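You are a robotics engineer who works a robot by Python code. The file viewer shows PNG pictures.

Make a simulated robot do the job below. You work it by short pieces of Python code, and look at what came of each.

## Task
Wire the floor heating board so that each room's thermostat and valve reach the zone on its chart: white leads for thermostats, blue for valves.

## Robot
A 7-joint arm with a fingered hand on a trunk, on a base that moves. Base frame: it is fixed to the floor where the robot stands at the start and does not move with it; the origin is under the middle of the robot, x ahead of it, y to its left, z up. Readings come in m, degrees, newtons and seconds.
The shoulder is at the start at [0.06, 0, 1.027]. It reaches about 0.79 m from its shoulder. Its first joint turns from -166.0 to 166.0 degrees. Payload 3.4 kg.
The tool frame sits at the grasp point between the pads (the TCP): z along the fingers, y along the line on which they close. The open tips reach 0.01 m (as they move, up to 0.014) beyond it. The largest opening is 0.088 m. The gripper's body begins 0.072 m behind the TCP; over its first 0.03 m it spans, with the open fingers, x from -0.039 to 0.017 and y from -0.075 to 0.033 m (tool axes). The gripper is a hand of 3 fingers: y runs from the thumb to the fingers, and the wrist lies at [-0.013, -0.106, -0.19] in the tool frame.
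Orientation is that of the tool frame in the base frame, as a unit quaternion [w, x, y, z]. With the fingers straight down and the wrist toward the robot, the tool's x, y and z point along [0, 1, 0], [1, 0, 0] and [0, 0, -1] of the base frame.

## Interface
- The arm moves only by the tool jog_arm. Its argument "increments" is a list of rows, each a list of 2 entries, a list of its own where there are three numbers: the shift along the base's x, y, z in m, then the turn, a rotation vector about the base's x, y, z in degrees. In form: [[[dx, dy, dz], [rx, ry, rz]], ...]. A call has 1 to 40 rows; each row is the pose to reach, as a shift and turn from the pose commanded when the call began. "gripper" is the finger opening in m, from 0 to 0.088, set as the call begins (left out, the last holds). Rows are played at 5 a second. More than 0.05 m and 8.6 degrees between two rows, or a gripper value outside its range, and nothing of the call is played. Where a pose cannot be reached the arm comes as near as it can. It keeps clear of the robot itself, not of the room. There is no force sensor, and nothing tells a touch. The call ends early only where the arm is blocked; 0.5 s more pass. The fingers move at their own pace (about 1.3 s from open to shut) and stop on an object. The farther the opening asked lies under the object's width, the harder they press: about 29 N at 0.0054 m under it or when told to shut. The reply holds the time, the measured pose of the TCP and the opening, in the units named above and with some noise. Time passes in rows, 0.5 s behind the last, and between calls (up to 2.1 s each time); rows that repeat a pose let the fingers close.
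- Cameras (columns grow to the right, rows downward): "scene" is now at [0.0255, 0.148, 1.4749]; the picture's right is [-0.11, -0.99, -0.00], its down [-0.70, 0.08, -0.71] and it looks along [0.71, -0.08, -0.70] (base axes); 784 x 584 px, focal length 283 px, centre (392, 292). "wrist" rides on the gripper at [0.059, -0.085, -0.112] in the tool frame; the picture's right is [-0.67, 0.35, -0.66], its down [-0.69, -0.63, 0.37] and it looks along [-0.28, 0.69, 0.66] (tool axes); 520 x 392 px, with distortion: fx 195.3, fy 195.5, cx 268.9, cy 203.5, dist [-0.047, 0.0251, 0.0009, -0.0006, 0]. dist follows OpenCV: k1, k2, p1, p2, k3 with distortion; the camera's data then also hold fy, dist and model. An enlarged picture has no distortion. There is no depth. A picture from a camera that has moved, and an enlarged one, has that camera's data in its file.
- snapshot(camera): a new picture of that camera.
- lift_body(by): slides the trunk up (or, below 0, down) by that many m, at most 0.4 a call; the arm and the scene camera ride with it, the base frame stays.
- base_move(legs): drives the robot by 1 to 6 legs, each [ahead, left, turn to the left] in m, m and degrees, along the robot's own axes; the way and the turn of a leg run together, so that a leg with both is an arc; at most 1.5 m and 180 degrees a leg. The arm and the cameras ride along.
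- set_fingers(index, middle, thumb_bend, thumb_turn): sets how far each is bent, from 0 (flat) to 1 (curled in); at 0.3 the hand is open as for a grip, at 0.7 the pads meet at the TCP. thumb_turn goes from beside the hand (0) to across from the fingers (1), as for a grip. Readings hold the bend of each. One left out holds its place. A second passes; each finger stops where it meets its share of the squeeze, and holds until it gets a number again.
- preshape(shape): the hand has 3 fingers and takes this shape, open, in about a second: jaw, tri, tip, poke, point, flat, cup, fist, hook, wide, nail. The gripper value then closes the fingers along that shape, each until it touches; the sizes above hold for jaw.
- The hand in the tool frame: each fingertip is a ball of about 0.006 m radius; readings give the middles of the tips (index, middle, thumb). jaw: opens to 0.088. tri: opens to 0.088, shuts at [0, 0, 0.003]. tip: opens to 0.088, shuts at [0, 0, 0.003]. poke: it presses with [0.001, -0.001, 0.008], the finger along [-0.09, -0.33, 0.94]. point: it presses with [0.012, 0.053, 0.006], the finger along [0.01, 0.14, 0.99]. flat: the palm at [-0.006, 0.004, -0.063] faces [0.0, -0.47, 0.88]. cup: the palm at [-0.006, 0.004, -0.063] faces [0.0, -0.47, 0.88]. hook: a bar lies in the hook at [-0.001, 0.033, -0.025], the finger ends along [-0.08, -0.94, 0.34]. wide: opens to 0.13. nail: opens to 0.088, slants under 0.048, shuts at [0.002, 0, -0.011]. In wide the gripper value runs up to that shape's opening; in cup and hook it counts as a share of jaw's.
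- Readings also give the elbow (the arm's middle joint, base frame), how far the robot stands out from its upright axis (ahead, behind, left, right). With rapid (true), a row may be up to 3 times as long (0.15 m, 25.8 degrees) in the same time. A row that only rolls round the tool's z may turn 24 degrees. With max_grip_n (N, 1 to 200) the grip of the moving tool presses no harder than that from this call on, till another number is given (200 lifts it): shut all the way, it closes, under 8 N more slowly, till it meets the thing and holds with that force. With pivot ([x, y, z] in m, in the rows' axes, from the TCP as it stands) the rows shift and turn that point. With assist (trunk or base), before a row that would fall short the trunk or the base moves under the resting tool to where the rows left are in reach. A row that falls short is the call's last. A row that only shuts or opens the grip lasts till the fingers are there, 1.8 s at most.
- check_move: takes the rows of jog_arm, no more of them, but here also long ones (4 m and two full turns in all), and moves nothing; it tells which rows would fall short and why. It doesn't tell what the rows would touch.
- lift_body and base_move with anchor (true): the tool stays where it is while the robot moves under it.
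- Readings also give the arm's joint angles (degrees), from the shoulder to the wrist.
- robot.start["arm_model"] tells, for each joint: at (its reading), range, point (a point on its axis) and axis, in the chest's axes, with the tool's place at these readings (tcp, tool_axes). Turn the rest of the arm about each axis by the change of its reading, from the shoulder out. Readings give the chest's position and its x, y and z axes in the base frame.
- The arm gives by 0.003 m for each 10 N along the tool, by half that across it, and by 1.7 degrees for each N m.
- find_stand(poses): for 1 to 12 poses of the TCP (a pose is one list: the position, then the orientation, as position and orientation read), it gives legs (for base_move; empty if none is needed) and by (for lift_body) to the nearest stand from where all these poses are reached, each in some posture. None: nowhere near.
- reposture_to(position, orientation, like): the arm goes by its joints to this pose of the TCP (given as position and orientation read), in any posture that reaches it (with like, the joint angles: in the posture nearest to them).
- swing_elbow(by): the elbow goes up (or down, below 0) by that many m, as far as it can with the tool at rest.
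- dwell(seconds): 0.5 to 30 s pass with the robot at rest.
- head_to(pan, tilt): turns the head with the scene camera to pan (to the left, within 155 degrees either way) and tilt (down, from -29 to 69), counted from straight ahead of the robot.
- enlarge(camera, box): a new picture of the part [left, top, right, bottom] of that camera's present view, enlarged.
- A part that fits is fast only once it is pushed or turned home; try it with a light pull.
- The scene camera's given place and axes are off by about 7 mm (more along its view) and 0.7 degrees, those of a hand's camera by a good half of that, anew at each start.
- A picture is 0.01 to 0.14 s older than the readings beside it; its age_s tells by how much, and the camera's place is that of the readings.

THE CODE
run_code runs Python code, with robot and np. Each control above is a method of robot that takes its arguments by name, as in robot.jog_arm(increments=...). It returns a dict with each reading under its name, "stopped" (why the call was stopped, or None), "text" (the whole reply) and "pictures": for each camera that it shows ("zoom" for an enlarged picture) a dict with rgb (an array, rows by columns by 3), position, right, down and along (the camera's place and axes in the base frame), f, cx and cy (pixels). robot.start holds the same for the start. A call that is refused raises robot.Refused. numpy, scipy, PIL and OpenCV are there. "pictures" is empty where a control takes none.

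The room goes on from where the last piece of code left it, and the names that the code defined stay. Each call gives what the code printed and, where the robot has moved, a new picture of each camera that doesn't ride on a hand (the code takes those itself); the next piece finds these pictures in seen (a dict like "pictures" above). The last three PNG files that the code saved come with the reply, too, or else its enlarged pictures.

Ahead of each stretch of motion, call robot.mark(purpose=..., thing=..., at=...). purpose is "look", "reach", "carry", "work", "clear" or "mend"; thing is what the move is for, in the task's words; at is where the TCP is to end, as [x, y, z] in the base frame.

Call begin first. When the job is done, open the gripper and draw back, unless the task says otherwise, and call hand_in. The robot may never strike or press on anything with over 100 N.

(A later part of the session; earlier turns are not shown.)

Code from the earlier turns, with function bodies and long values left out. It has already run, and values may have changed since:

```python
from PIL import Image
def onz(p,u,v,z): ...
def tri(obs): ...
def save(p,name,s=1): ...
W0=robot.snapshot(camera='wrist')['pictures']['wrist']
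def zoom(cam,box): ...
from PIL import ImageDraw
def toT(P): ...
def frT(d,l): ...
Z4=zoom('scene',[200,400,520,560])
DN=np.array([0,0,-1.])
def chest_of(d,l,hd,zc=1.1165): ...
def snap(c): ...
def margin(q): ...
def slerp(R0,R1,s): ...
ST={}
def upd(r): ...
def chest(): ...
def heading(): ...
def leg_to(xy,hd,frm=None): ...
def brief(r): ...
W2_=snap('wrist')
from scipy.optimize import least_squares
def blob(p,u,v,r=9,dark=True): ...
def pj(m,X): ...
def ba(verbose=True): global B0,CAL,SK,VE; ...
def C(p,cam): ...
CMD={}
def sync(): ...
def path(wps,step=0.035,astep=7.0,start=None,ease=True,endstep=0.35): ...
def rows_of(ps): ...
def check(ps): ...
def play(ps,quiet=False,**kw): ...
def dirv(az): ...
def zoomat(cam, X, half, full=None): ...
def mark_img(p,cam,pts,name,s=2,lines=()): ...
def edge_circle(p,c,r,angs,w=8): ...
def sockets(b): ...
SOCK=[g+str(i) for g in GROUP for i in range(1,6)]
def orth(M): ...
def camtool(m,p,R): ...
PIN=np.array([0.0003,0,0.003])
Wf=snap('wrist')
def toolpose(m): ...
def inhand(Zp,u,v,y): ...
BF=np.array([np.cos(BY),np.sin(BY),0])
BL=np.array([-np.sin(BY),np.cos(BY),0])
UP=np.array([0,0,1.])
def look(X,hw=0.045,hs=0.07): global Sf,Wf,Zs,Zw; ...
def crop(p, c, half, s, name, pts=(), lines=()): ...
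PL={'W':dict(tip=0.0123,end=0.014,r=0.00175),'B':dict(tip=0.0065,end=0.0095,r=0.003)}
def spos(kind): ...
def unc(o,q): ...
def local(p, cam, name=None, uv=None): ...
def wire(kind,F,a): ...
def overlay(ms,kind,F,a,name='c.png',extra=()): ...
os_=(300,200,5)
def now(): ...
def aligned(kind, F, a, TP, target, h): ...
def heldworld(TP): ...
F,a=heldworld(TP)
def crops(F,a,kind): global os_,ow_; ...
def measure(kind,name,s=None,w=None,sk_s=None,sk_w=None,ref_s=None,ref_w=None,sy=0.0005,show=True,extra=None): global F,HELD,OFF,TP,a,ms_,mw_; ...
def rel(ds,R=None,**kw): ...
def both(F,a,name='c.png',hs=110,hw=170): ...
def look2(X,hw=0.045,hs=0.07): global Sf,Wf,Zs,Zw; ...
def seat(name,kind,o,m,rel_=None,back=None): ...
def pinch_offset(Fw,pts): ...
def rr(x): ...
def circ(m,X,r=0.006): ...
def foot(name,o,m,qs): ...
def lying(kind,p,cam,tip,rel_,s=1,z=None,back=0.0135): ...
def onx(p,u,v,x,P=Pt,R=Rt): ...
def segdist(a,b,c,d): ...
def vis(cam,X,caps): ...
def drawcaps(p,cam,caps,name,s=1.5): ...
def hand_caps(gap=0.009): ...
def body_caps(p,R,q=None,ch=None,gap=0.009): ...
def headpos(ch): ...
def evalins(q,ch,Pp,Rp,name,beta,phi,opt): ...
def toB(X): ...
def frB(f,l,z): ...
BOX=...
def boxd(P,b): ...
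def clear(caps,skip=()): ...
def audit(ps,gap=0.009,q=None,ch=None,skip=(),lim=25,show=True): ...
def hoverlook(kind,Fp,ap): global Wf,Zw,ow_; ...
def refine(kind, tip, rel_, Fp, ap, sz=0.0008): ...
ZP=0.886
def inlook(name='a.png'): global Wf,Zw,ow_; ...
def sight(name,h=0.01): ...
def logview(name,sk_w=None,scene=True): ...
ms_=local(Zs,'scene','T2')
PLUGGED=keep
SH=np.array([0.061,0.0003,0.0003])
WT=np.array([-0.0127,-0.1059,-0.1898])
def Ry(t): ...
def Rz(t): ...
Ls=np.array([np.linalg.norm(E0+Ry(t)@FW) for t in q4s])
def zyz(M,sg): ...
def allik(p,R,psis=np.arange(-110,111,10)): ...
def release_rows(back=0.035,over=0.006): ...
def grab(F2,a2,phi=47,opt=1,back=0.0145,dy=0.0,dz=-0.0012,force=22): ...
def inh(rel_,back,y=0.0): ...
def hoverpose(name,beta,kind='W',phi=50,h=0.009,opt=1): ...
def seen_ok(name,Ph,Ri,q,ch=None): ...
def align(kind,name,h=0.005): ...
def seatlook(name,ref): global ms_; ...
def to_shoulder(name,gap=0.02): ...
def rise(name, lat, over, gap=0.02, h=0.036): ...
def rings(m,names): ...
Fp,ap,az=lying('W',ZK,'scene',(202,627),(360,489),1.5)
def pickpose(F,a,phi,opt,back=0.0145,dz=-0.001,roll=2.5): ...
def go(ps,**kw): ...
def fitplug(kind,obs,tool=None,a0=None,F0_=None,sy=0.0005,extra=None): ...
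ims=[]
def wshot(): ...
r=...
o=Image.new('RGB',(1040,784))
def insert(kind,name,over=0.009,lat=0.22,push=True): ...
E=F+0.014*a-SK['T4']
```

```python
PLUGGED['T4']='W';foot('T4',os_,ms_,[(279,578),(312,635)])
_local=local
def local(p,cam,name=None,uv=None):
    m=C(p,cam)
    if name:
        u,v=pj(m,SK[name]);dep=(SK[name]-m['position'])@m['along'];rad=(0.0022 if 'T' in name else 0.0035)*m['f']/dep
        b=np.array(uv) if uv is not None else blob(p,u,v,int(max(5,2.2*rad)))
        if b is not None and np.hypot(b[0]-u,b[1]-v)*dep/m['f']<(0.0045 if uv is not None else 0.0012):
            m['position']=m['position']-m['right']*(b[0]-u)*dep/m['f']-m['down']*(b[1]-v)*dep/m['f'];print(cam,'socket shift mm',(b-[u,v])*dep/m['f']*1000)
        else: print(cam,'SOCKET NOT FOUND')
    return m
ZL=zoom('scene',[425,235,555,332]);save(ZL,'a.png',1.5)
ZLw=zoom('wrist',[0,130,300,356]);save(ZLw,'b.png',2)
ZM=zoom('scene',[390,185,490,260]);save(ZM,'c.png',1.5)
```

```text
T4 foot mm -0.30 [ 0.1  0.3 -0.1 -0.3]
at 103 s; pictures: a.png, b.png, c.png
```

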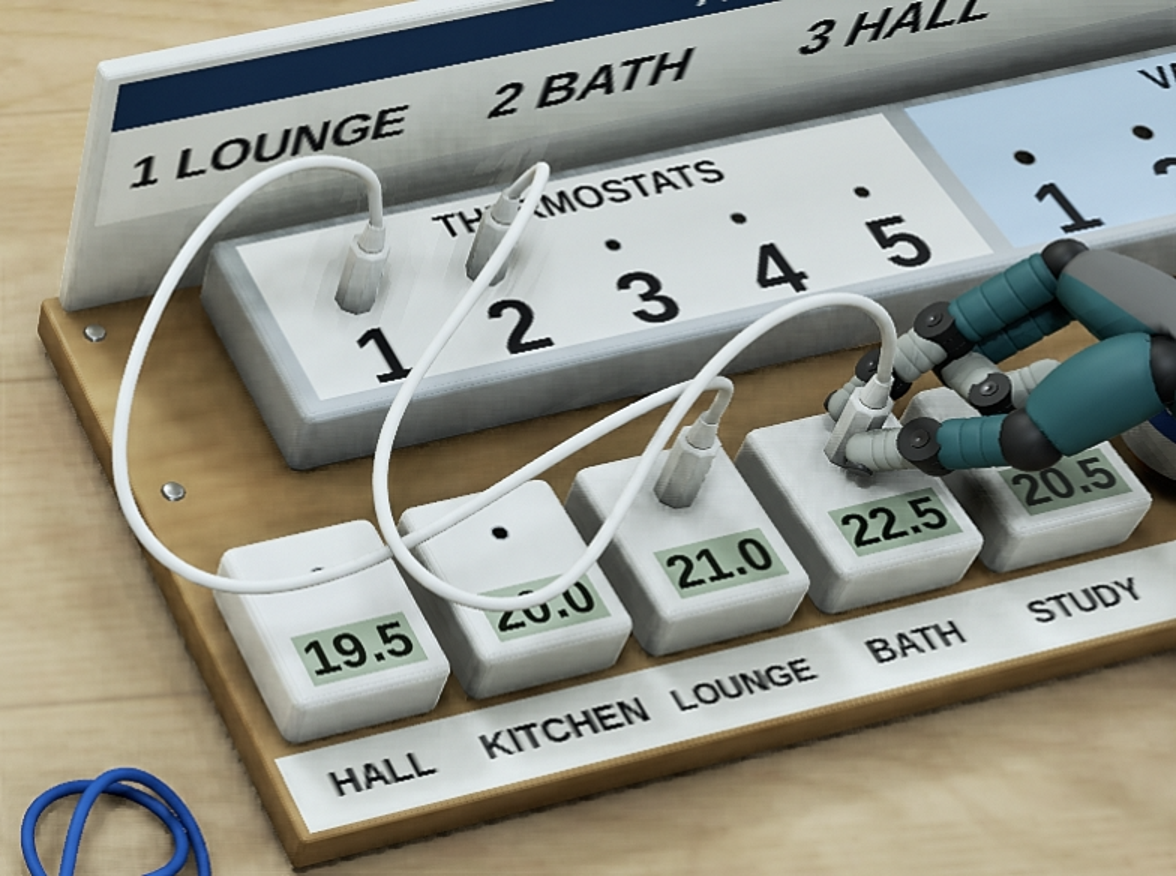

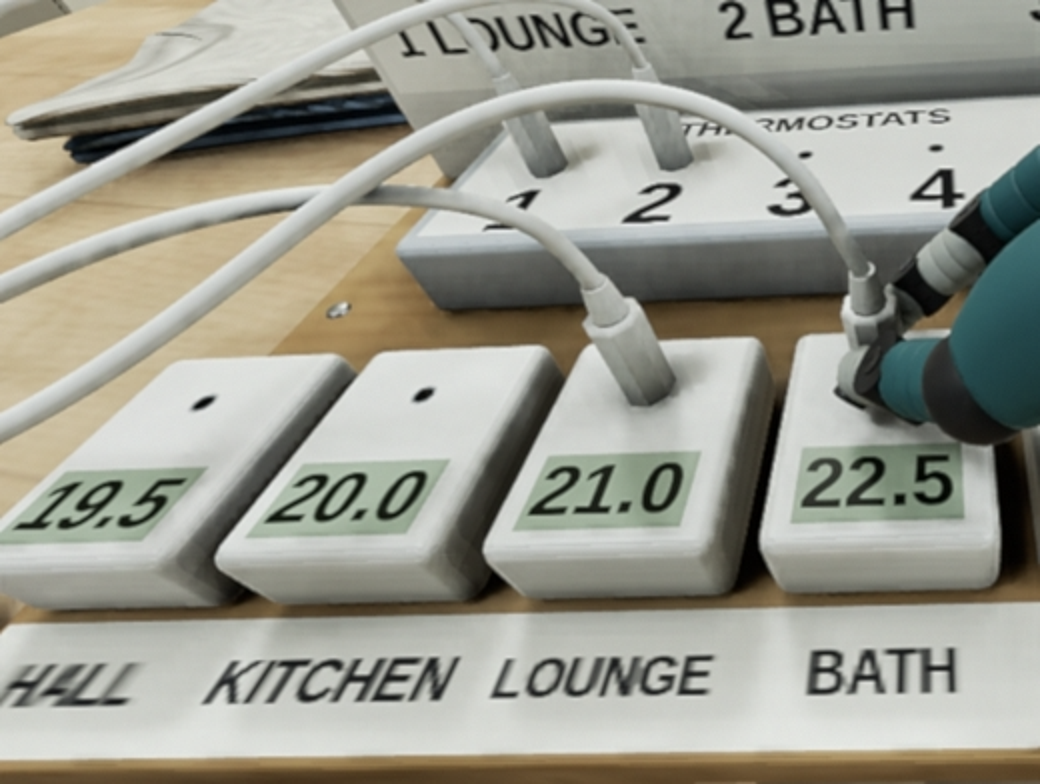

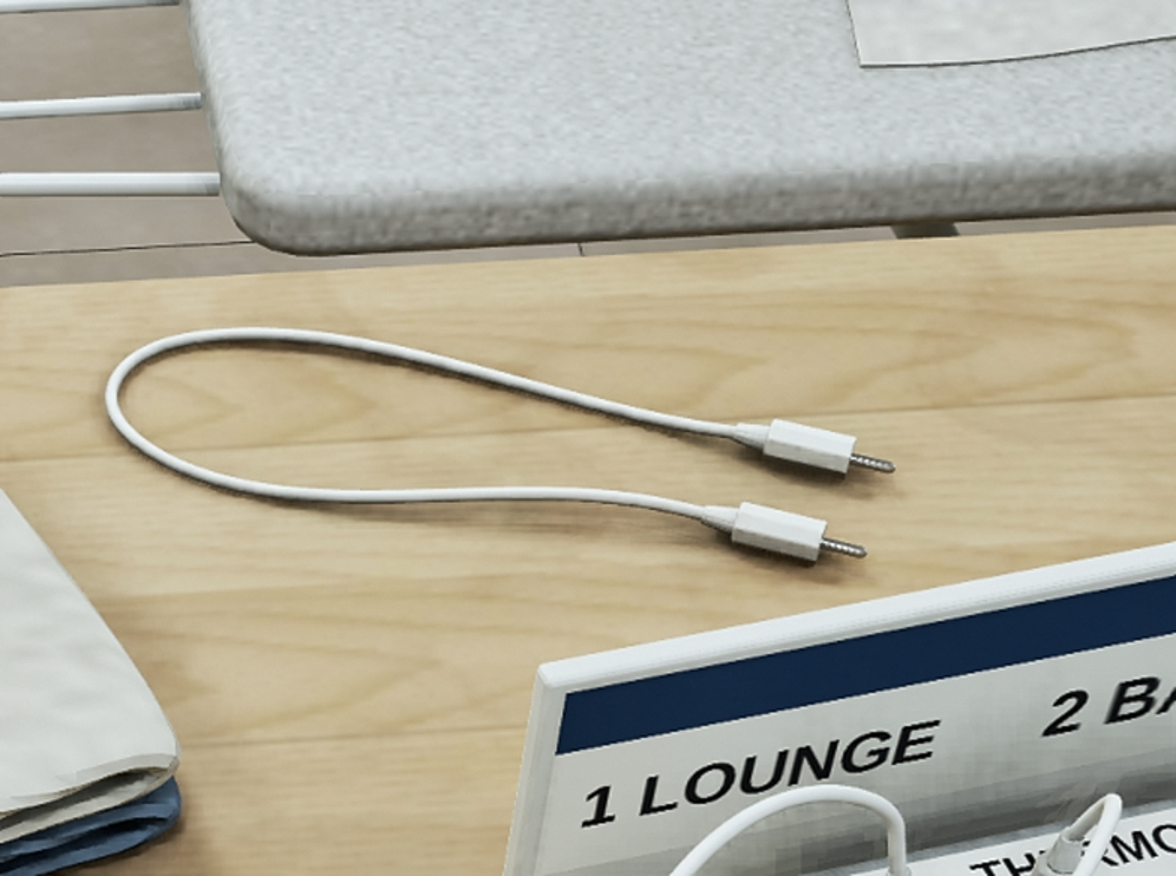

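```python
from scipy.interpolate import BSpline
NC=12;kn=np.r_[[0]*3,np.linspace(0,1,NC-2),[1]*3];tt=np.linspace(0,1,120);BM=BSpline.design_matrix(np.clip(tt,0,1-1e-9),kn,3).toarray()
def polyd(P,Q):
    A=Q[:-1][None];D=(Q[1:]-Q[:-1])[None];W=P[:,None]-A;t=np.clip((W*D).sum(2)/((D*D).sum(2)+1e-12),0,1);return np.linalg.norm(W-t[...,None]*D,axis=2).min(1)
def pjs(m,X):
    c=(X-m['position'])@np.c_[m['right'],m['down'],m['along']];z=np.maximum(c[:,2:],0.01);return c[:,:2]/z*m['f']+[m['cx'],m['cy']]
CABLES={}
def fitcable(n0,n1,views,L=0.42,z0=0.99):
    A=SK[n0]+UP*0.036;B=SK[n1]+UP*0.036;m0,P0=views[0]
    s=np.r_[0,np.cumsum(np.linalg.norm(np.diff(P0,axis=0),axis=1))];s/=s[-1]
    init=np.array([onz(m0,np.interp(t,s,P0[:,0]),np.interp(t,s,P0[:,1]),z0) for t in np.linspace(0,1,NC)])[2:-2]
    def cur(x): return BM@np.r_[[A,A+UP*0.014],x.reshape(-1,3),[B+UP*0.014,B]]
    def res(x):
        X=cur(x);seg=np.linalg.norm(np.diff(X,axis=0),axis=1);out=[(seg-seg.mean())/0.0005,np.diff(X,2,axis=0).ravel()/0.0004,[(seg.sum()-L)/0.02]]
        for m,P in views: out.append(polyd(P,pjs(m,X))*np.linalg.norm(X.mean(0)-m['position'])/m['f']/0.0007)
        return np.concatenate(out)
    f=least_squares(res,init.ravel(),x_scale=0.01);X=cur(f.x);CABLES[n0+'-'+n1]=X
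    print(n0,n1,'len %.3f'%np.linalg.norm(np.diff(X,axis=0),axis=1).sum(),'cost %.0f'%f.cost);print(np.round(toB(X[::10]),3).T);return X
cL,cLw=C(ZL,'scene'),C(ZLw,'wrist')
l1s=np.array([(376,225),(376,190),(355,165),(320,160),(270,178),(210,222),(160,300),(130,380),(120,450),(132,520),(170,563),(230,585),(300,582),(380,553),(480,503),(570,445),(650,400),(700,383),(725,385),(722,410),(708,425)])/1.5
l2s=np.array([(505,198),(530,172),(543,167),(535,200),(500,255),(450,325),(405,395),(383,460),(385,520),(420,575),(480,602),(540,598),(590,558),(630,495),(680,410),(730,350),(790,307),(840,297),(875,312),(888,345),(882,380)])/1.5
l1w=np.array([(595,285),(560,243),(500,210),(420,195),(330,195),(220,210),(110,240),(0,288),(502,80),(478,45),(455,15)])/2
l2w=np.array([(862,272),(830,210),(780,150),(720,110),(650,90),(580,90),(500,108),(400,155),(300,222),(200,292),(100,362),(0,425),(645,70),(620,30),(590,5),(400,20),(300,65),(200,115),(100,170),(0,228)])/2
X1=fitcable('ZT1','T3',[(cL,l1s),(cLw,l1w)]);X2=fitcable('ZT2','T4',[(cL,l2s),(cLw,l2w)])
import matplotlib;matplotlib.use('Agg');import matplotlib.pyplot as plt
def plotcables(extra=(),name='a.png'):
    fig,ax=plt.subplots(1,2,figsize=(13,5.5))
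    for k,X in CABLES.items(): B=toB(X);ax[0].plot(-B[:,1],B[:,0],label=k);ax[1].plot(-B[:,1],B[:,2])
    for n in SOCK: B=toB(SK[n])[0];ax[0].plot(-B[1],B[0],'k.');ax[1].plot(-B[1],B[2],'k.')
    for a_,b_,r,n in extra:
        for t in(0,.5,1): B=toB(a_+(b_-a_)*t)[0];ax[0].add_patch(plt.Circle((-B[1],B[0]),r,fill=False,color='r',lw=.5));ax[1].add_patch(plt.Circle((-B[1],B[2]),r,fill=False,color='r',lw=.5))
    for x in ax: x.set_aspect('equal');x.grid()
    ax[0].legend(fontsize=7);plt.tight_layout();plt.savefig(name,dpi=90);plt.close()
plotcables()
Fp,ap,az=lying('W',ZM,'scene',(858,550),(702,513),1.5);lying('W',ZM,'scene',(886,466),(736,432),1.5);print(toB(Fp))
```

```text
ZT1 T3 len 0.421 cost 75
[[ 0.    -0.001 -0.007 -0.019 -0.04  -0.07  -0.103 -0.123 -0.125 -0.118 -0.11  -0.101]
 [ 0.     0.016  0.049  0.079  0.098  0.11   0.103  0.078  0.045  0.012 -0.024 -0.054]
 [ 0.965  0.995  1.002  0.987  0.965  0.949  0.951  0.966  0.981  0.99   0.995  0.985]]
ZT2 T4 len 0.425 cost 86
[[-0.    -0.017 -0.043 -0.064 -0.086 -0.117 -0.145 -0.148 -0.125 -0.106 -0.094 -0.092]
 [-0.046 -0.039 -0.018  0.011  0.038  0.056  0.043  0.012 -0.017 -0.045 -0.077 -0.109]
 [ 0.965  0.994  1.002  0.995  0.987  0.979  0.974  0.976  0.986  0.998  1.003  0.988]]
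Traceback (most recent call last):
  File "code93", line 26, in <module>
    import matplotlib;matplotlib.use('Agg');import matplotlib.pyplot as plt
    ^^^^^^^^^^^^^^^^^
ModuleNotFoundError: No module named 'matplotlib'
at 103 s; pictures: none, as the robot has not moved
```

```python
def plotcables(extra=(),name='a.png',l0=0.2,l1=-0.6):
    sc_=1400;im=Image.new('RGB',(int((l0-l1)*sc_),int(0.62*sc_)),'white');d=ImageDraw.Draw(im)
    top=lambda B:((l0-B[1])*sc_,(0.08-B[0])*sc_);side=lambda B:((l0-B[1])*sc_,0.38*sc_+(1.11-B[2])*sc_)
    for k,b in BOX.items():
        d.rectangle([top((b[1],b[3],0)),top((b[0],b[2],0))],outline='gray');d.rectangle([side((0,b[3],b[5])),side((0,b[2],0.88))],outline='gray')
    for i,(k,X) in enumerate(CABLES.items()):
        col=['red','green','blue','orange','purple','brown','magenta','teal','olive','black'][i%10];B=toB(X);d.line([top(b) for b in B],fill=col,width=3);d.line([side(b) for b in B],fill=col,width=3)
    for n in SOCK: u,v=top(toB(SK[n])[0]);d.ellipse([u-4,v-4,u+4,v+4],fill='black');d.text((u+5,v),n,fill='black')
    for a_,b_,r,n in extra:
        for t in(0,.5,1):
            B=toB(a_+(b_-a_)*t)[0]
            for f in(top,side): u,v=f(B);d.ellipse([u-r*sc_,v-r*sc_,u+r*sc_,v+r*sc_],outline=(255,120,120))
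    im.save(name)
Fp,ap,az=lying('W',ZM,'scene',(858,550),(702,513),1.5);lying('W',ZM,'scene',(886,466),(736,432),1.5);print(toB(Fp))
def skewpose(F,a,phi,yaw,roll,opt=1,dz=-0.001,back=0.0145):
    P,R=pickpose(F,a,phi,opt,back,dz,roll);G=P+R@PIN;R=Rz(np.radians(yaw))@R;return G-R@PIN,R
for d_,l_ in((-0.22,-0.6),(-0.21,-0.6)):
  ch=chest_of(d_,l_,15.5,1.106)
  for phi,yaw,roll in((47,0,2.5),(47,8,5),(52,8,5),(52,5,8),(55,10,8)):
    P,R=skewpose(Fp,ap,phi,yaw,roll);w=P+R@WT;L=np.linalg.norm(w-(ch[0]+ch[1]@SH))
    sol=[(margin(q).min(),psi,q) for psi,q in allik(ch[1].T@(P-ch[0]),ch[1].T@R,np.arange(-40,41,10)) if q[1]>0 and q[5]>0]
    if sol:
        m_,psi,q=max(sol,key=lambda s:s[0]);print(d_,phi,yaw,roll,'L %.3f'%L,toT(w),psi,np.round(q),{k:v for k,v in clear(body_caps(P,R,q,ch,0.024)).items() if v[0]<40})
    else: print(d_,phi,yaw,roll,'L %.3f'%L,toT(w),'no',Ls[0])
```

```text
len 0.0476 (model 0.0483) az -99.9 face [ 0.8857 -0.0219  0.886 ] table [ 0.4909 -0.7146]
len 0.0467 (model 0.0483) az -99.5 face [ 0.9264 -0.0295  0.886 ] table [ 0.5281 -0.7328]
[[ 0.1986 -0.0828  0.886 ]]
-0.22 47 0 2.5 L 0.614 [ 0.448  -0.5431] no 0.5750420103409576
-0.22 47 8 5 L 0.587 [ 0.4205 -0.5496] no 0.5750420103409576
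-0.22 52 8 5 L 0.580 [ 0.4156 -0.5622] no 0.5750420103409576
-0.22 52 5 8 L 0.582 [ 0.4158 -0.5555] no 0.5750420103409576
-0.22 55 10 8 L 0.565 [ 0.4004 -0.5711] -40 [-15.  82. -40.  36. -17.  39.  35.] {'sign': (20.9, 'fore'), 'table': (-2.9, 'tip'), 'shirt': (36.0, 'cam')}
-0.21 47 0 2.5 L 0.605 [ 0.448  -0.5431] no 0.5750420103409576
-0.21 47 8 5 L 0.577 [ 0.4205 -0.5496] no 0.5750420103409576
-0.21 52 8 5 L 0.570 [ 0.4156 -0.5622] -40 [-14.  85. -40.  29. -16.  47.  32.] {'sign': (29.3, 'fore'), 'table': (-2.0, 'tip'), 'shirt': (34.4, 'cam')}
-0.21 52 5 8 L 0.572 [ 0.4158 -0.5555] -40 [-14.  87. -40.  26. -20.  50.  38.] {'sign': (25.1, 'fore'), 'table': (-2.9, 'tip'), 'shirt': (30.7, 'cam')}
-0.21 55 10 8 L 0.555 [ 0.4004 -0.5711] -20 [-11.  75. -21.  44. -45.  39.  47.] {'sign': (25.9, 'fore'), 'table': (-2.9, 'tip'), 'shirt': (36.0, 'cam')}
at 103 s; pictures: none, as the robot has not moved
```

```python
c4=C(Z4,'scene');print('leg foot',toT(onz(c4,221,402,0)),toT(onz(c4,243,391,0)))
ZN=zoom('scene',[215,370,375,490]);save(ZN,'a.png',1.3)
print(ST['stands out'])
```

```text
leg foot [ 0.0442 -0.0059] [ 0.0457 -0.0428]
[0.515, 0.269, 0.276, 0.436]
at 103 s; pictures: a.png
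```

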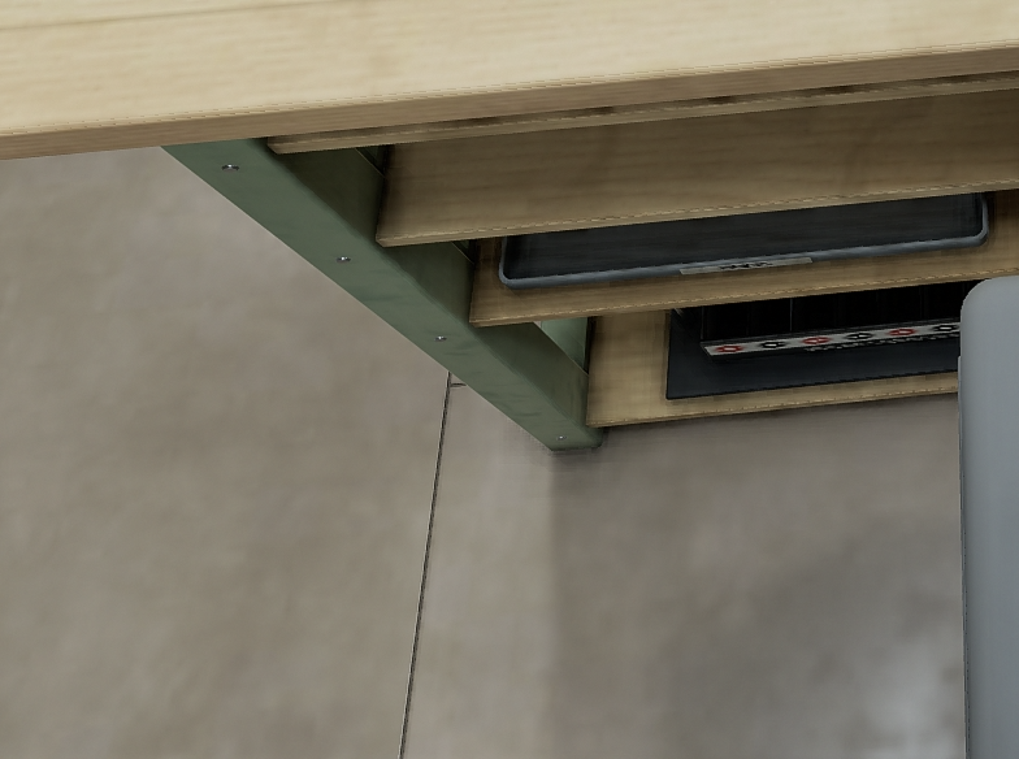

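```python
cN=C(ZN,'scene')
for a_,b_ in zip([(85,267),(137,306),(183,339),(240,384)],[(270,152),(379,246),(472,326),(589,427)]):
    X,e=tri([(c4,*a_),(cN,b_[0]/1.3,b_[1]/1.3)]);print(toT(X),X[2],np.round(e,4))
print('leg',toT(onz(cN,552/1.3,451/1.3,0)),toT(onz(cN,600/1.3,447/1.3,0)))
# base corner seen by the wrist camera at two trunk heights, in the robot's frame
Rb=Rz(np.radians(15.3));ob=np.array([0.1024,-0.0802,0])
def inrobot(m,o,R):
    m=dict(m);m['position']=R.T@(m['position']-o)
    for k in('right','down','along'): m[k]=R.T@m[k]
    return m
for z in(0.15,0.25,0.35):
    print(z,[onz(C(W0,'wrist'),u/2,v/2,z)[:2] for u,v in[(0,455),(70,490),(135,525)]],[onz(inrobot(C(W2_,'wrist'),ob,Rb),u/1.6,v/1.6,z)[:2] for u,v in[(0,369),(60,400),(108,430)]])
```

```text
[ 0.0386 -0.0483] 0.7128763206063523 [0. 0.]
[ 0.0361 -0.052 ] 0.5714406252178517 [0.0004 0.0004]
[ 0.0288 -0.0615] 0.43061839511997485 [0.0004 0.0004]
[ 0.0223 -0.0685] 0.16200195830060457 [0.0036 0.0036]
leg [0.0446 0.0004] [ 0.0443 -0.0362]
0.15 [array([0.2432, 0.1033]), array([ 0.245, -0.006]), array([ 0.2471, -0.1266])] [array([0.2441, 0.1215]), array([ 0.2441, -0.0067]), array([ 0.2383, -0.1345])]
0.25 [array([0.2333, 0.0695]), array([ 0.2349, -0.0303]), array([ 0.2368, -0.1403])] [array([0.2348, 0.0885]), array([ 0.2348, -0.0292]), array([ 0.2295, -0.1466])]
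0.35 [array([0.2234, 0.0357]), array([ 0.2249, -0.0545]), array([ 0.2266, -0.154 ])] [array([0.2255, 0.0555]), array([ 0.2255, -0.0517]), array([ 0.2206, -0.1587])]
at 103 s; pictures: none, as the robot has not moved
```

```python
print(toT(chest()[0]),heading())
chN=chest_of(-0.225,-0.565,15.5,1.106)
for phi,yaw,roll in((55,10,8),(56,11,8),(56,12,9),(58,10,9)):
    P,R=skewpose(Fp,ap,phi,yaw,roll);w=P+R@WT;print(phi,yaw,roll,'L %.3f'%np.linalg.norm(w-(chN[0]+chN[1]@SH)))
SKEW=(56,11,9)
Pp,Rp=skewpose(Fp,ap,*SKEW);hov=Pp+UP*0.03
pre,bk=release_rows()
mid=(frB(-0.10,-0.13,1.085),slerp(bk[1],Rp,0.3))
ps1=pre+path([bk,(bk[0]+UP*0.05,slerp(bk[1],Rp,0.1)),mid],step=0.04,astep=7.5,start=pre[-1])
Q1=audit(ps1,0.024);print(check(ps1))
sh=chN[0]-chest()[0];sh[2]=0
ps2=path([(frB(0.06,-0.03,1.10),slerp(bk[1],Rp,0.7)),(hov+UP*0.06-0.02*BF,slerp(bk[1],Rp,0.97)),(hov,Rp)],step=0.04,astep=7.5,start=(mid[0]+sh,mid[1]))
Q2=audit(ps2+[(Pp,Rp)],0.024,q=Q1[-1],ch=chN,lim=35);print(np.round(Q2[::2]))
```

```text
[-0.2793 -0.5598] 15.271701564572806
55 10 8 L 0.569
56 11 8 L 0.566
56 12 9 L 0.561
58 10 9 L 0.563
rows 10 end q [ 46.  23.  -1.  88.  49.  56. -51.] err 0.0000 margin 44 max dq 8 min|q6| 56 {'therm': (6.6, 'tip', 0), 'valves': (23.0, 'palm', 0), 'plugT4': (4.7, 'tip', 0)}
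every row is in reach
fingertips at the last pose, as now bent (base frame): [[0.647, -0.191, 1.079], [0.637, -0.22, 1.124], [0.63, -0.194, 1.08]]
rows 14 end q [ -7.  79. -24.  37. -37.  36.  40.] err 0.0000 margin 35 max dq 19 min|q6| 28 {'sign': (19.4, 'fore', 13), 'table': (-3.2, 'tip', 13)}
[[ 43.  19.  -1.  92.  47.  51. -49.]
 [ 29.  11.  -0. 100.  31.  35. -33.]
 [  8.  12.  -6.  97.  -6.  28.   4.]
 [ -4.  26. -14.  85. -28.  30.  23.]
 [ -8.  45. -19.  69. -34.  30.  30.]
 [ -8.  64. -23.  51. -36.  34.  35.]
 [ -7.  74. -23.  40. -37.  36.  38.]]
at 103 s; pictures: scene
```

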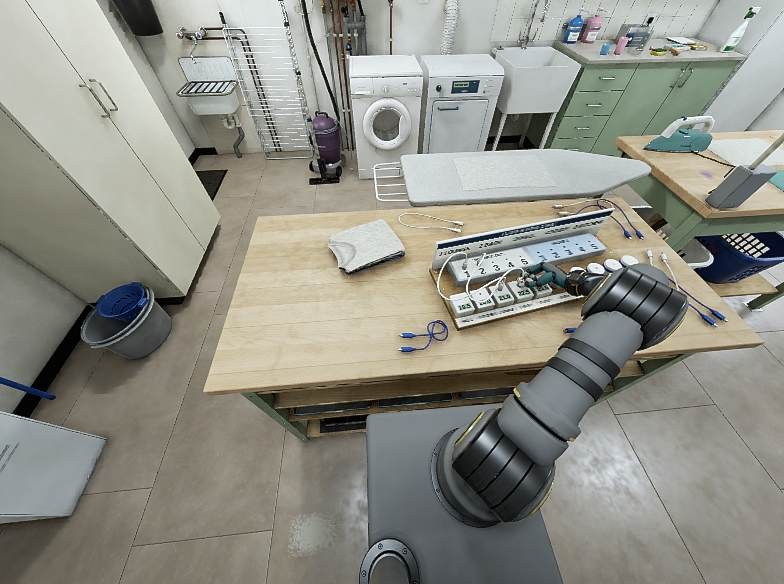

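```python
robot.mark(purpose='clear',thing='white lead, plug in the BATH thermostat',at=list(map(float,mid[0])))
r=play(ps1,gripper=0.025)
robot.mark(purpose='reach',thing='white lead behind the chart, for the HALL thermostat',at=list(map(float,Pp)))
r=upd(robot.base_move(legs=[leg_to(frT(-0.226,-0.565),heading())]));brief(r);print(r['stopped'],toT(chest()[0]),r['stands out'])
now()
ZM=zoomat('scene',Fp+[0.02,0.03,0],0.13);save(ZM,'a.png',1.5)
```

```text
t 105.7 rows 10 stop None pos [ 0.639  -0.1924  1.0839] err mm [ 0.6  3.5 -1.1] deg 0.4 gap 0.026 q [40.6, 23.4, -7.1, 88.6, 51.7, 56.8, -52.3]
t 106.9 stop None pos [0.6899, -0.1847, 1.0829] gap 0.026 q [40.7, 23.3, -7.1, 88.7, 51.7, 56.8, -52.5] chest [0.1555, -0.0708, 1.1065] hd 15.3
None [-0.2257 -0.5659] [0.524, 0.28, 0.276, 0.363]
at 107 s; pictures: scene, a.png
```

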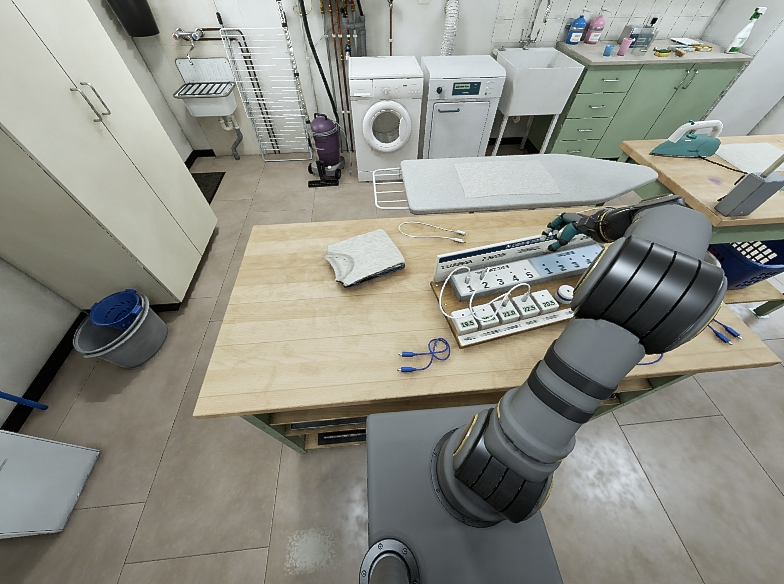

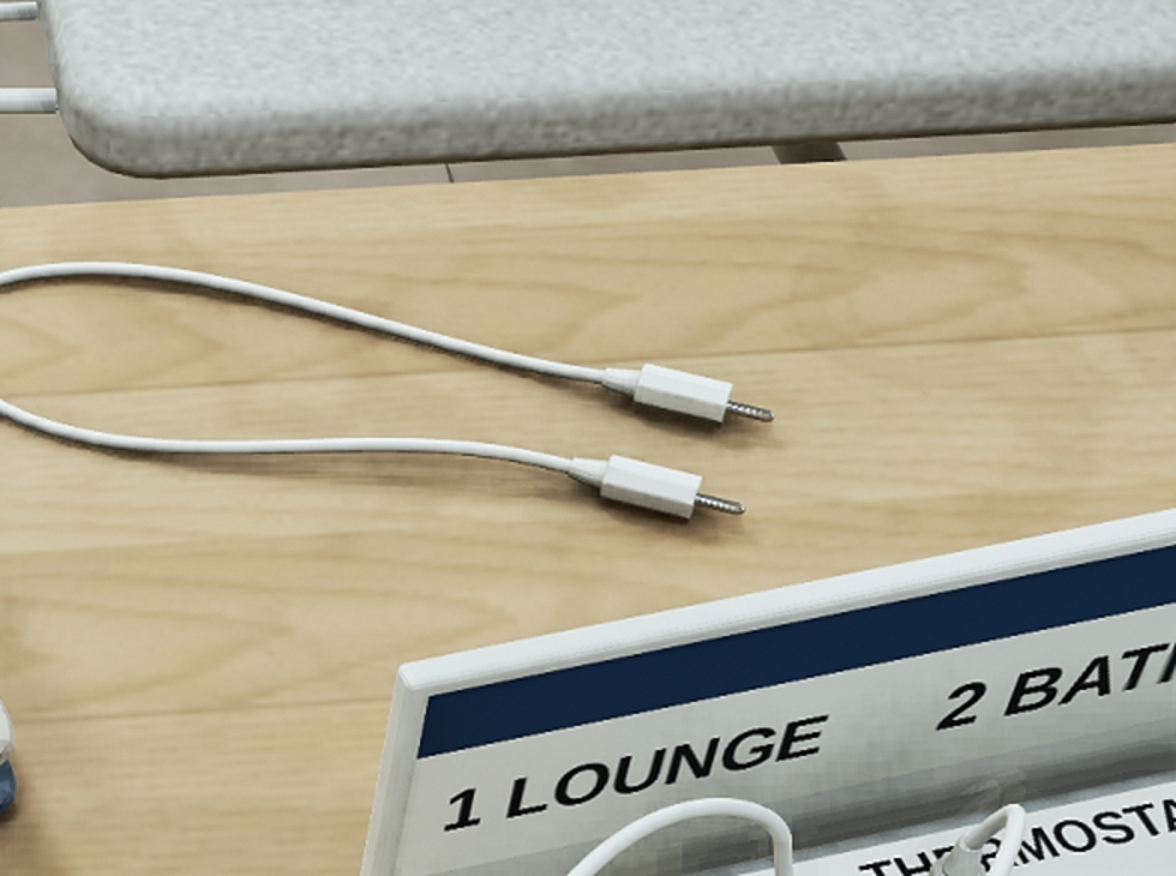

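```python
Fp,ap,az=lying('W',ZM,'scene',(737,507),(572,467),1.5)
Pp,Rp=skewpose(Fp,ap,*SKEW,dz=0.001);hov=Pp+UP*0.03;R0=CMD['R']
ps=path([(frB(0.06,-0.03,1.10),slerp(R0,Rp,0.57)),(hov+UP*0.06-0.02*BF,slerp(R0,Rp,0.96)),(hov,Rp)],step=0.04,astep=7.5)
Q=audit(ps+[(Pp,Rp)],0.025,lim=35);print(check(ps+[(Pp-UP*0.002,Rp)]))
r=go(ps);hoverlook('W',Fp,ap);save(Wf,'b.png',2);WB=Wf
```

```text
len 0.0472 (model 0.0483) az -99.7 face [ 0.8857 -0.0224  0.886 ] table [ 0.4908 -0.715 ]
rows 14 end q [ -9.  79. -28.  37. -31.  35.  38.] err 0.0000 margin 35 max dq 19 min|q6| 28 {'sign': (20.3, 'fore', 13), 'table': (-1.3, 'tip', 13)}
every row is in reach
fingertips at the last pose, as now bent (base frame): [[0.907, -0.009, 0.888], [0.879, 0.008, 0.924], [0.868, -0.009, 0.883]]
t 110.7 rows 13 stop None pos [ 0.8881 -0.0084  0.9202] err mm [ 0.4 -1.7  0.6] deg 0.2 gap 0.026 q [-9.2, 75.2, -28.6, 39.3, -29.1, 35.6, 34.2]
at 111 s; pictures: scene, a.png, b.png
```

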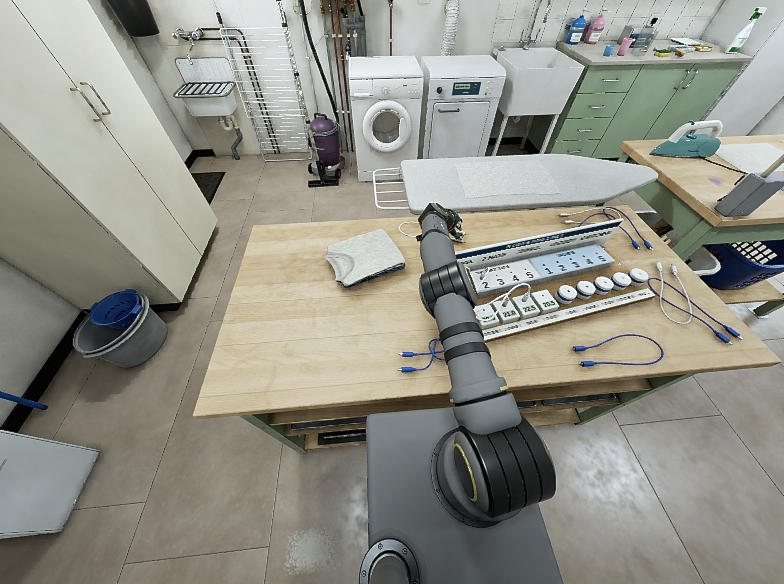

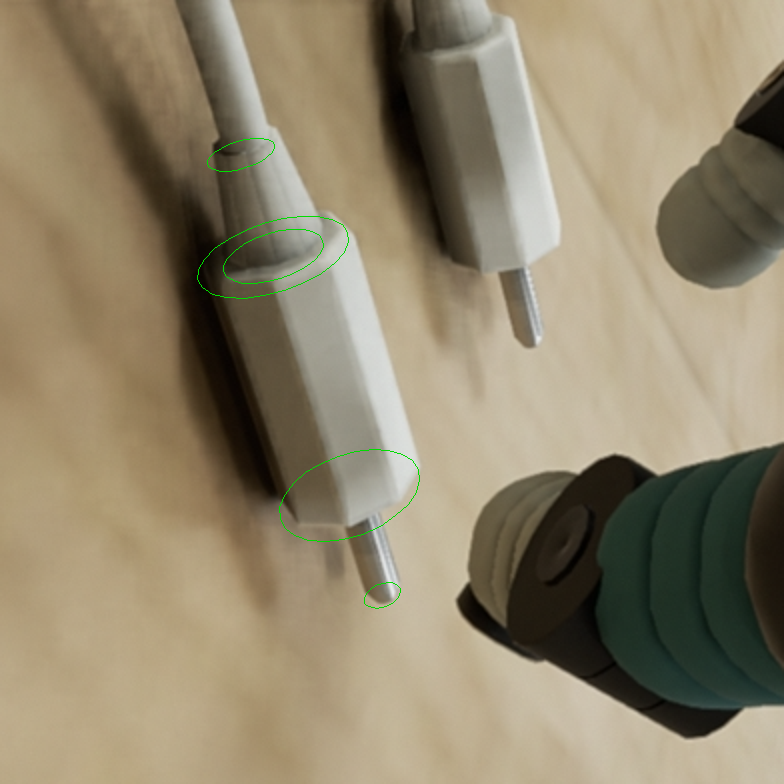

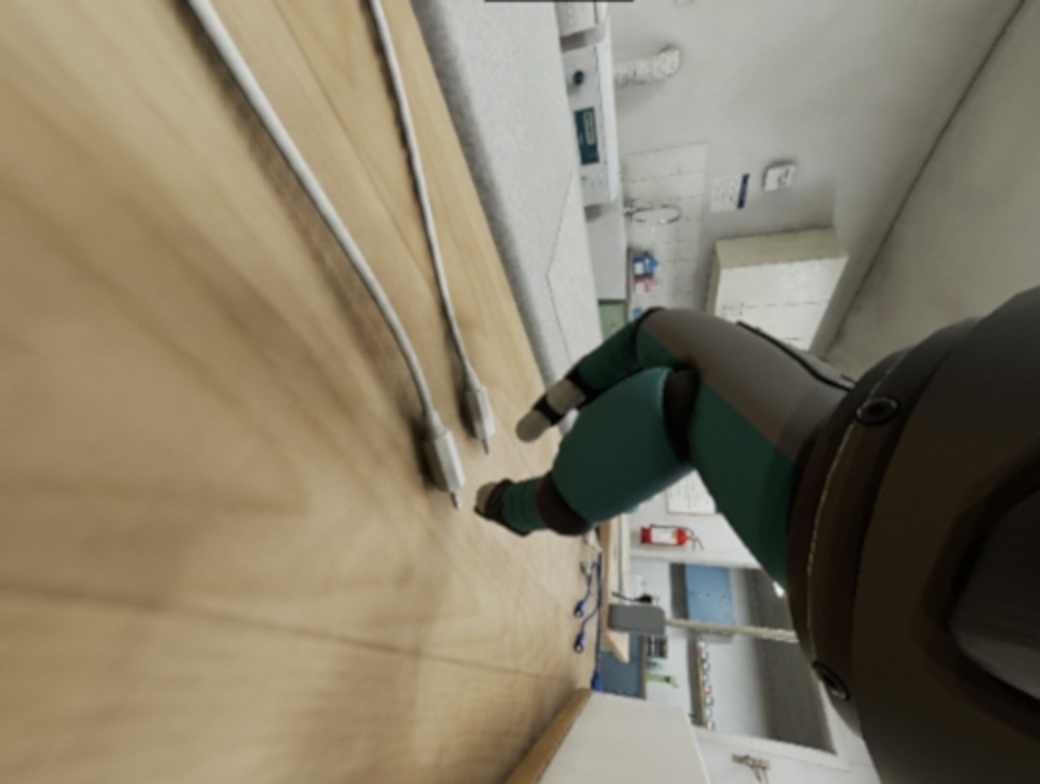

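```python
ZB5=zoom('wrist',[262,255,332,352]);save(ZB5,'b.png',2)
ZB5s=zoom('scene',[550,195,660,277]);save(ZB5s,'c.png',1.5)
F2,a2=refine('W',(382,585),(246,143),Fp,ap)
def grab(F2,a2,phi=47,yaw=0,roll=2.5,opt=1,back=0.0145,dy=0.0,dz=-0.0015,force=18):
    Pp,Rp=skewpose(F2,a2,phi,yaw,roll,opt,dz,back);Pp=Pp+dy*Rp[:,1]
    now();play(path([(Pp+UP*0.014,Rp),(Pp,Rp)],step=0.015,endstep=0.25))
    r=rel([(0,0,0)]*3,gripper=0.0,max_grip_n=force);print(r['fingertips']);inlook()
grab(F2,a2,*SKEW,dz=0.0)
```

```text
shift mm [ 1.0324  0.2415 -0.2066] daz -0.6 res [ 0.5  0.3 -0.4 -0.2  0.9  0.2 -0.3 -0.3]
t 112.0 rows 4 stop None pos [ 0.8891 -0.0065  0.8923] err mm [ 0.2 -0.   3.9] deg 0.4 gap 0.0262 q [-8.1, 81.4, -29.2, 32.9, -29.2, 37.1, 36.2]
t 114.0 rows 3 stop None pos [ 0.8898 -0.0065  0.8895] err mm [ 0.9 -0.   1.1] deg 0.4 gap 0.0066 q [-8.0, 81.6, -29.3, 32.9, -29.2, 36.9, 36.4]
[[0.0016, 0.0072, 0.0036], [-0.0073, -0.0031, -0.0461], [-0.0027, -0.0127, 0.0009]]
at 114 s; pictures: scene, b.png, c.png, a.png
```

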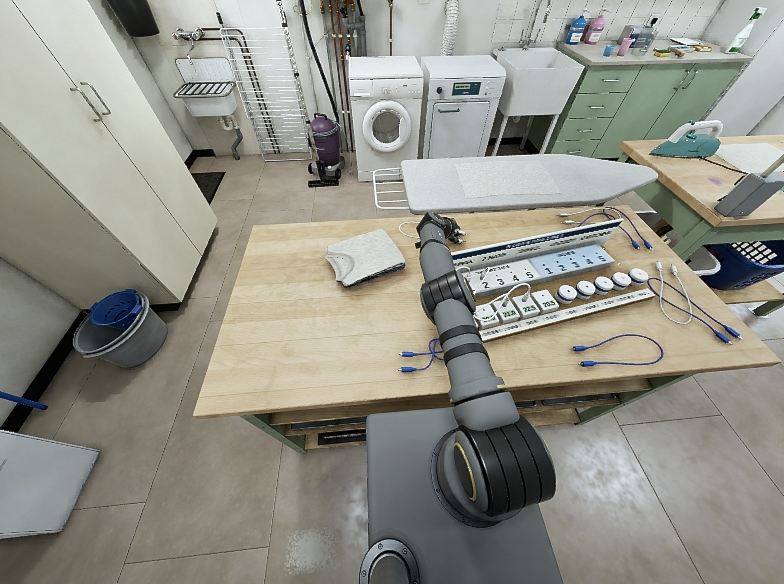

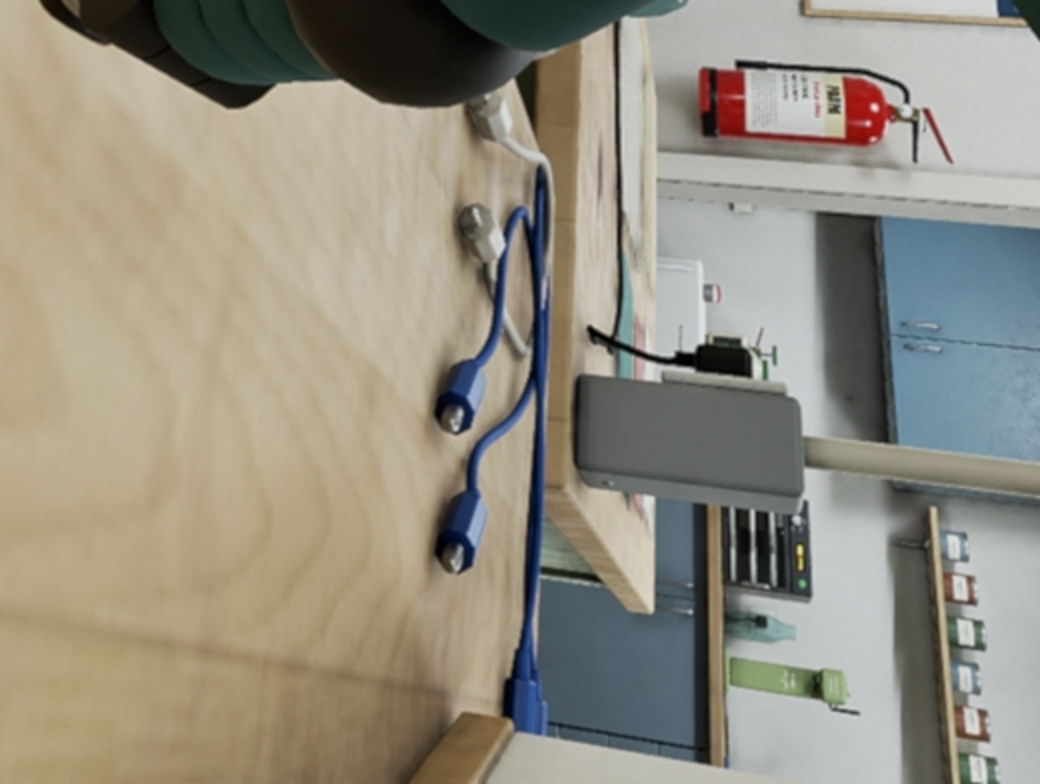

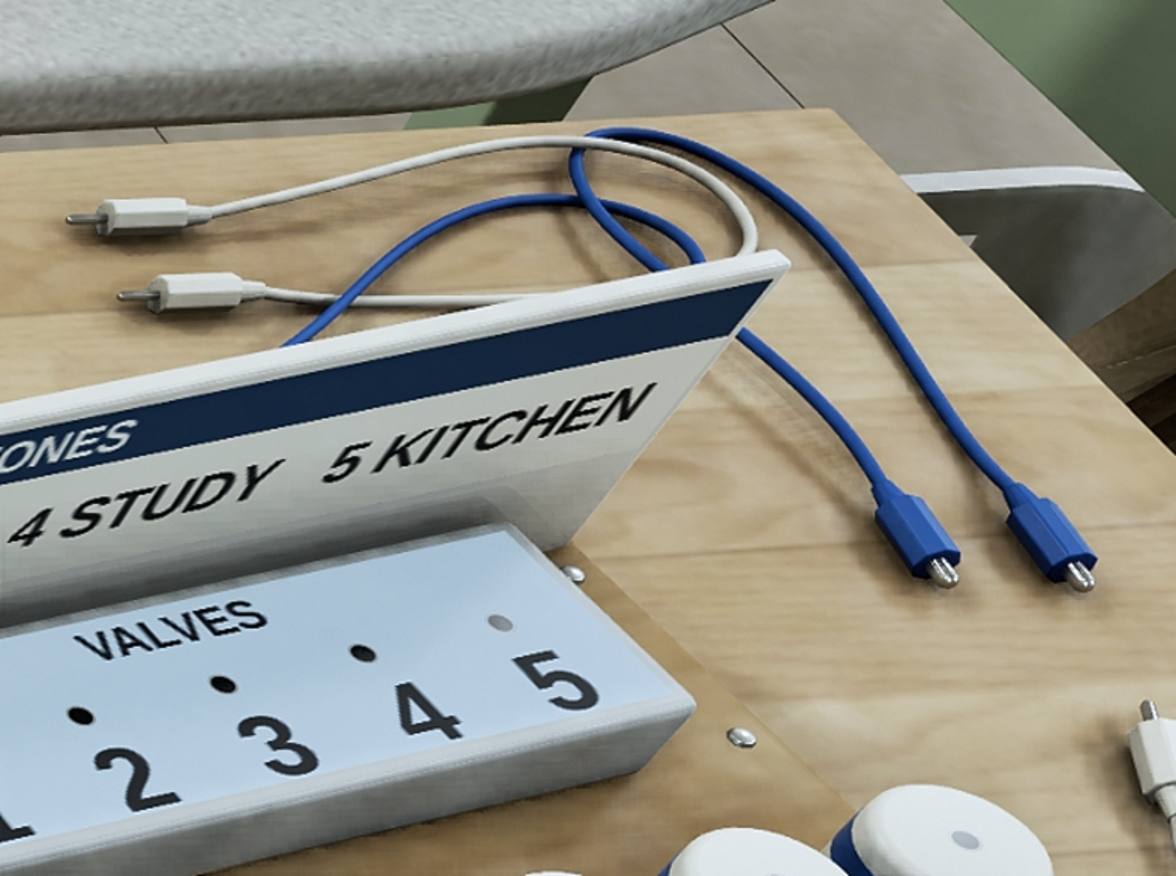

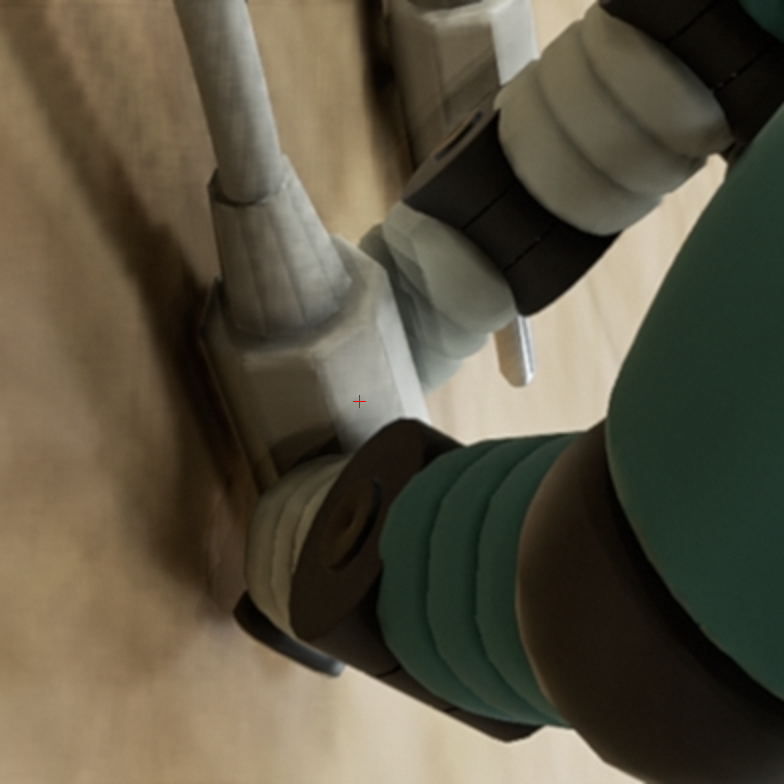

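```python
c5=C(ZB5,'wrist')
for n,(u,v) in dict(B5a=(455,418),B5b=(455,557),B5a_rel=(478,365),B5b_rel=(472,478),W4b=(478,220)).items(): X=onz(c5,u/2,v/2,ZP);print(n,X,toT(X),toB(X))
Ph,Ri=hoverpose('T1',35,phi=56,h=0.012);pre_=Ph-BF*0.07+BL*0.01+UP*0.008
p0,R0=CMD['p'].copy(),CMD['R'].copy()
ps=path([(p0+UP*0.05-0.005*BF,R0),(np.array([0.80,0.12,1.17]),R0),(np.array([0.62,0.20,1.32]),slerp(R0,Ri,0.08)),(np.array([0.47,0.22,1.31]),slerp(R0,Ri,0.2)),(np.array([0.45,0.12,1.13]),slerp(R0,Ri,0.55)),(pre_+UP*0.04-0.02*BF+0.02*BL,slerp(R0,Ri,0.92)),(pre_,Ri)],step=0.035,astep=7)
Q=audit(ps+[(Ph,Ri)],lim=30);print(check(ps));seen_ok('T1',Ph,Ri,Q[-1]);print(np.round(Q[::3]))
plotcables(body_caps(Ph,Ri))
```

```text
B5a [ 0.9924 -0.3777  0.886 ] [ 0.4983 -1.086 ] [[ 0.1376 -0.4493  0.886 ]]
B5b [ 0.9644 -0.4044  0.886 ] [ 0.4642 -1.1041] [[ 0.1006 -0.4608  0.886 ]]
B5a_rel [ 1.0238 -0.4094  0.886 ] [ 0.5201 -1.1249] [[ 0.1518 -0.4916  0.886 ]]
B5b_rel [ 0.9934 -0.4207  0.886 ] [ 0.4878 -1.1277] [[ 0.1195 -0.4883  0.886 ]]
W4b [ 1.0571 -0.3787  0.886 ] [ 0.5604 -1.1043] [[ 0.1952 -0.4787  0.886 ]]
rows 38 end q [ 38. -84.  -1. 147.  71.  38. -22.] err 0.5222 margin 0 max dq 42 min|q6| 36 {'table': (17.4, 'tip', 0)}
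would fall short: row 16, 30, 31, 32, 33, 34, 35, 36, 37 (row 16: the arm is stretched; short by 0.035 m and 1.0 degrees; the last pose is in reach with the trunk moved by -0.35 m; with assist the robot looks for a place from which the rows are in reach)
fingertips at the last pose, as now bent (base frame): [[0.502, -0.055, 0.972], [0.471, -0.09, 0.992], [0.483, -0.049, 0.97]]
vis [(np.float64(5.9), 'finger'), (np.float64(1.5), 'finger'), (np.float64(13.3), 'tip')]
[[ -9.  77. -29.  38. -29.  36.  36.]
 [-13.  62. -28.  48. -30.  40.  30.]
 [-18.  54. -27.  45. -29.  51.  26.]
 [-23.  52. -26.  34. -28.  66.  22.]
 [-27.  50. -26.  22. -27.  81.  19.]
 [-33.  46. -28.  14. -27.  94.  18.]
 [-60.  23. -35.  49. -36.  91.  34.]
 [-83.   7. -34.  69. -47.  98.  56.]
 [-83. -17. -23. 105. -55.  88.  88.]
 [-71. -35. -16. 136. -60.  73. 108.]
 [-49. -75. -18. 147. -64.  60. 104.]
 [ 47. -84.  -6. 147.  44.  52.  -8.]
 [ 56. -84.   0. 147.  68.  56. -22.]]
at 114 s; pictures: scene, a.png
```

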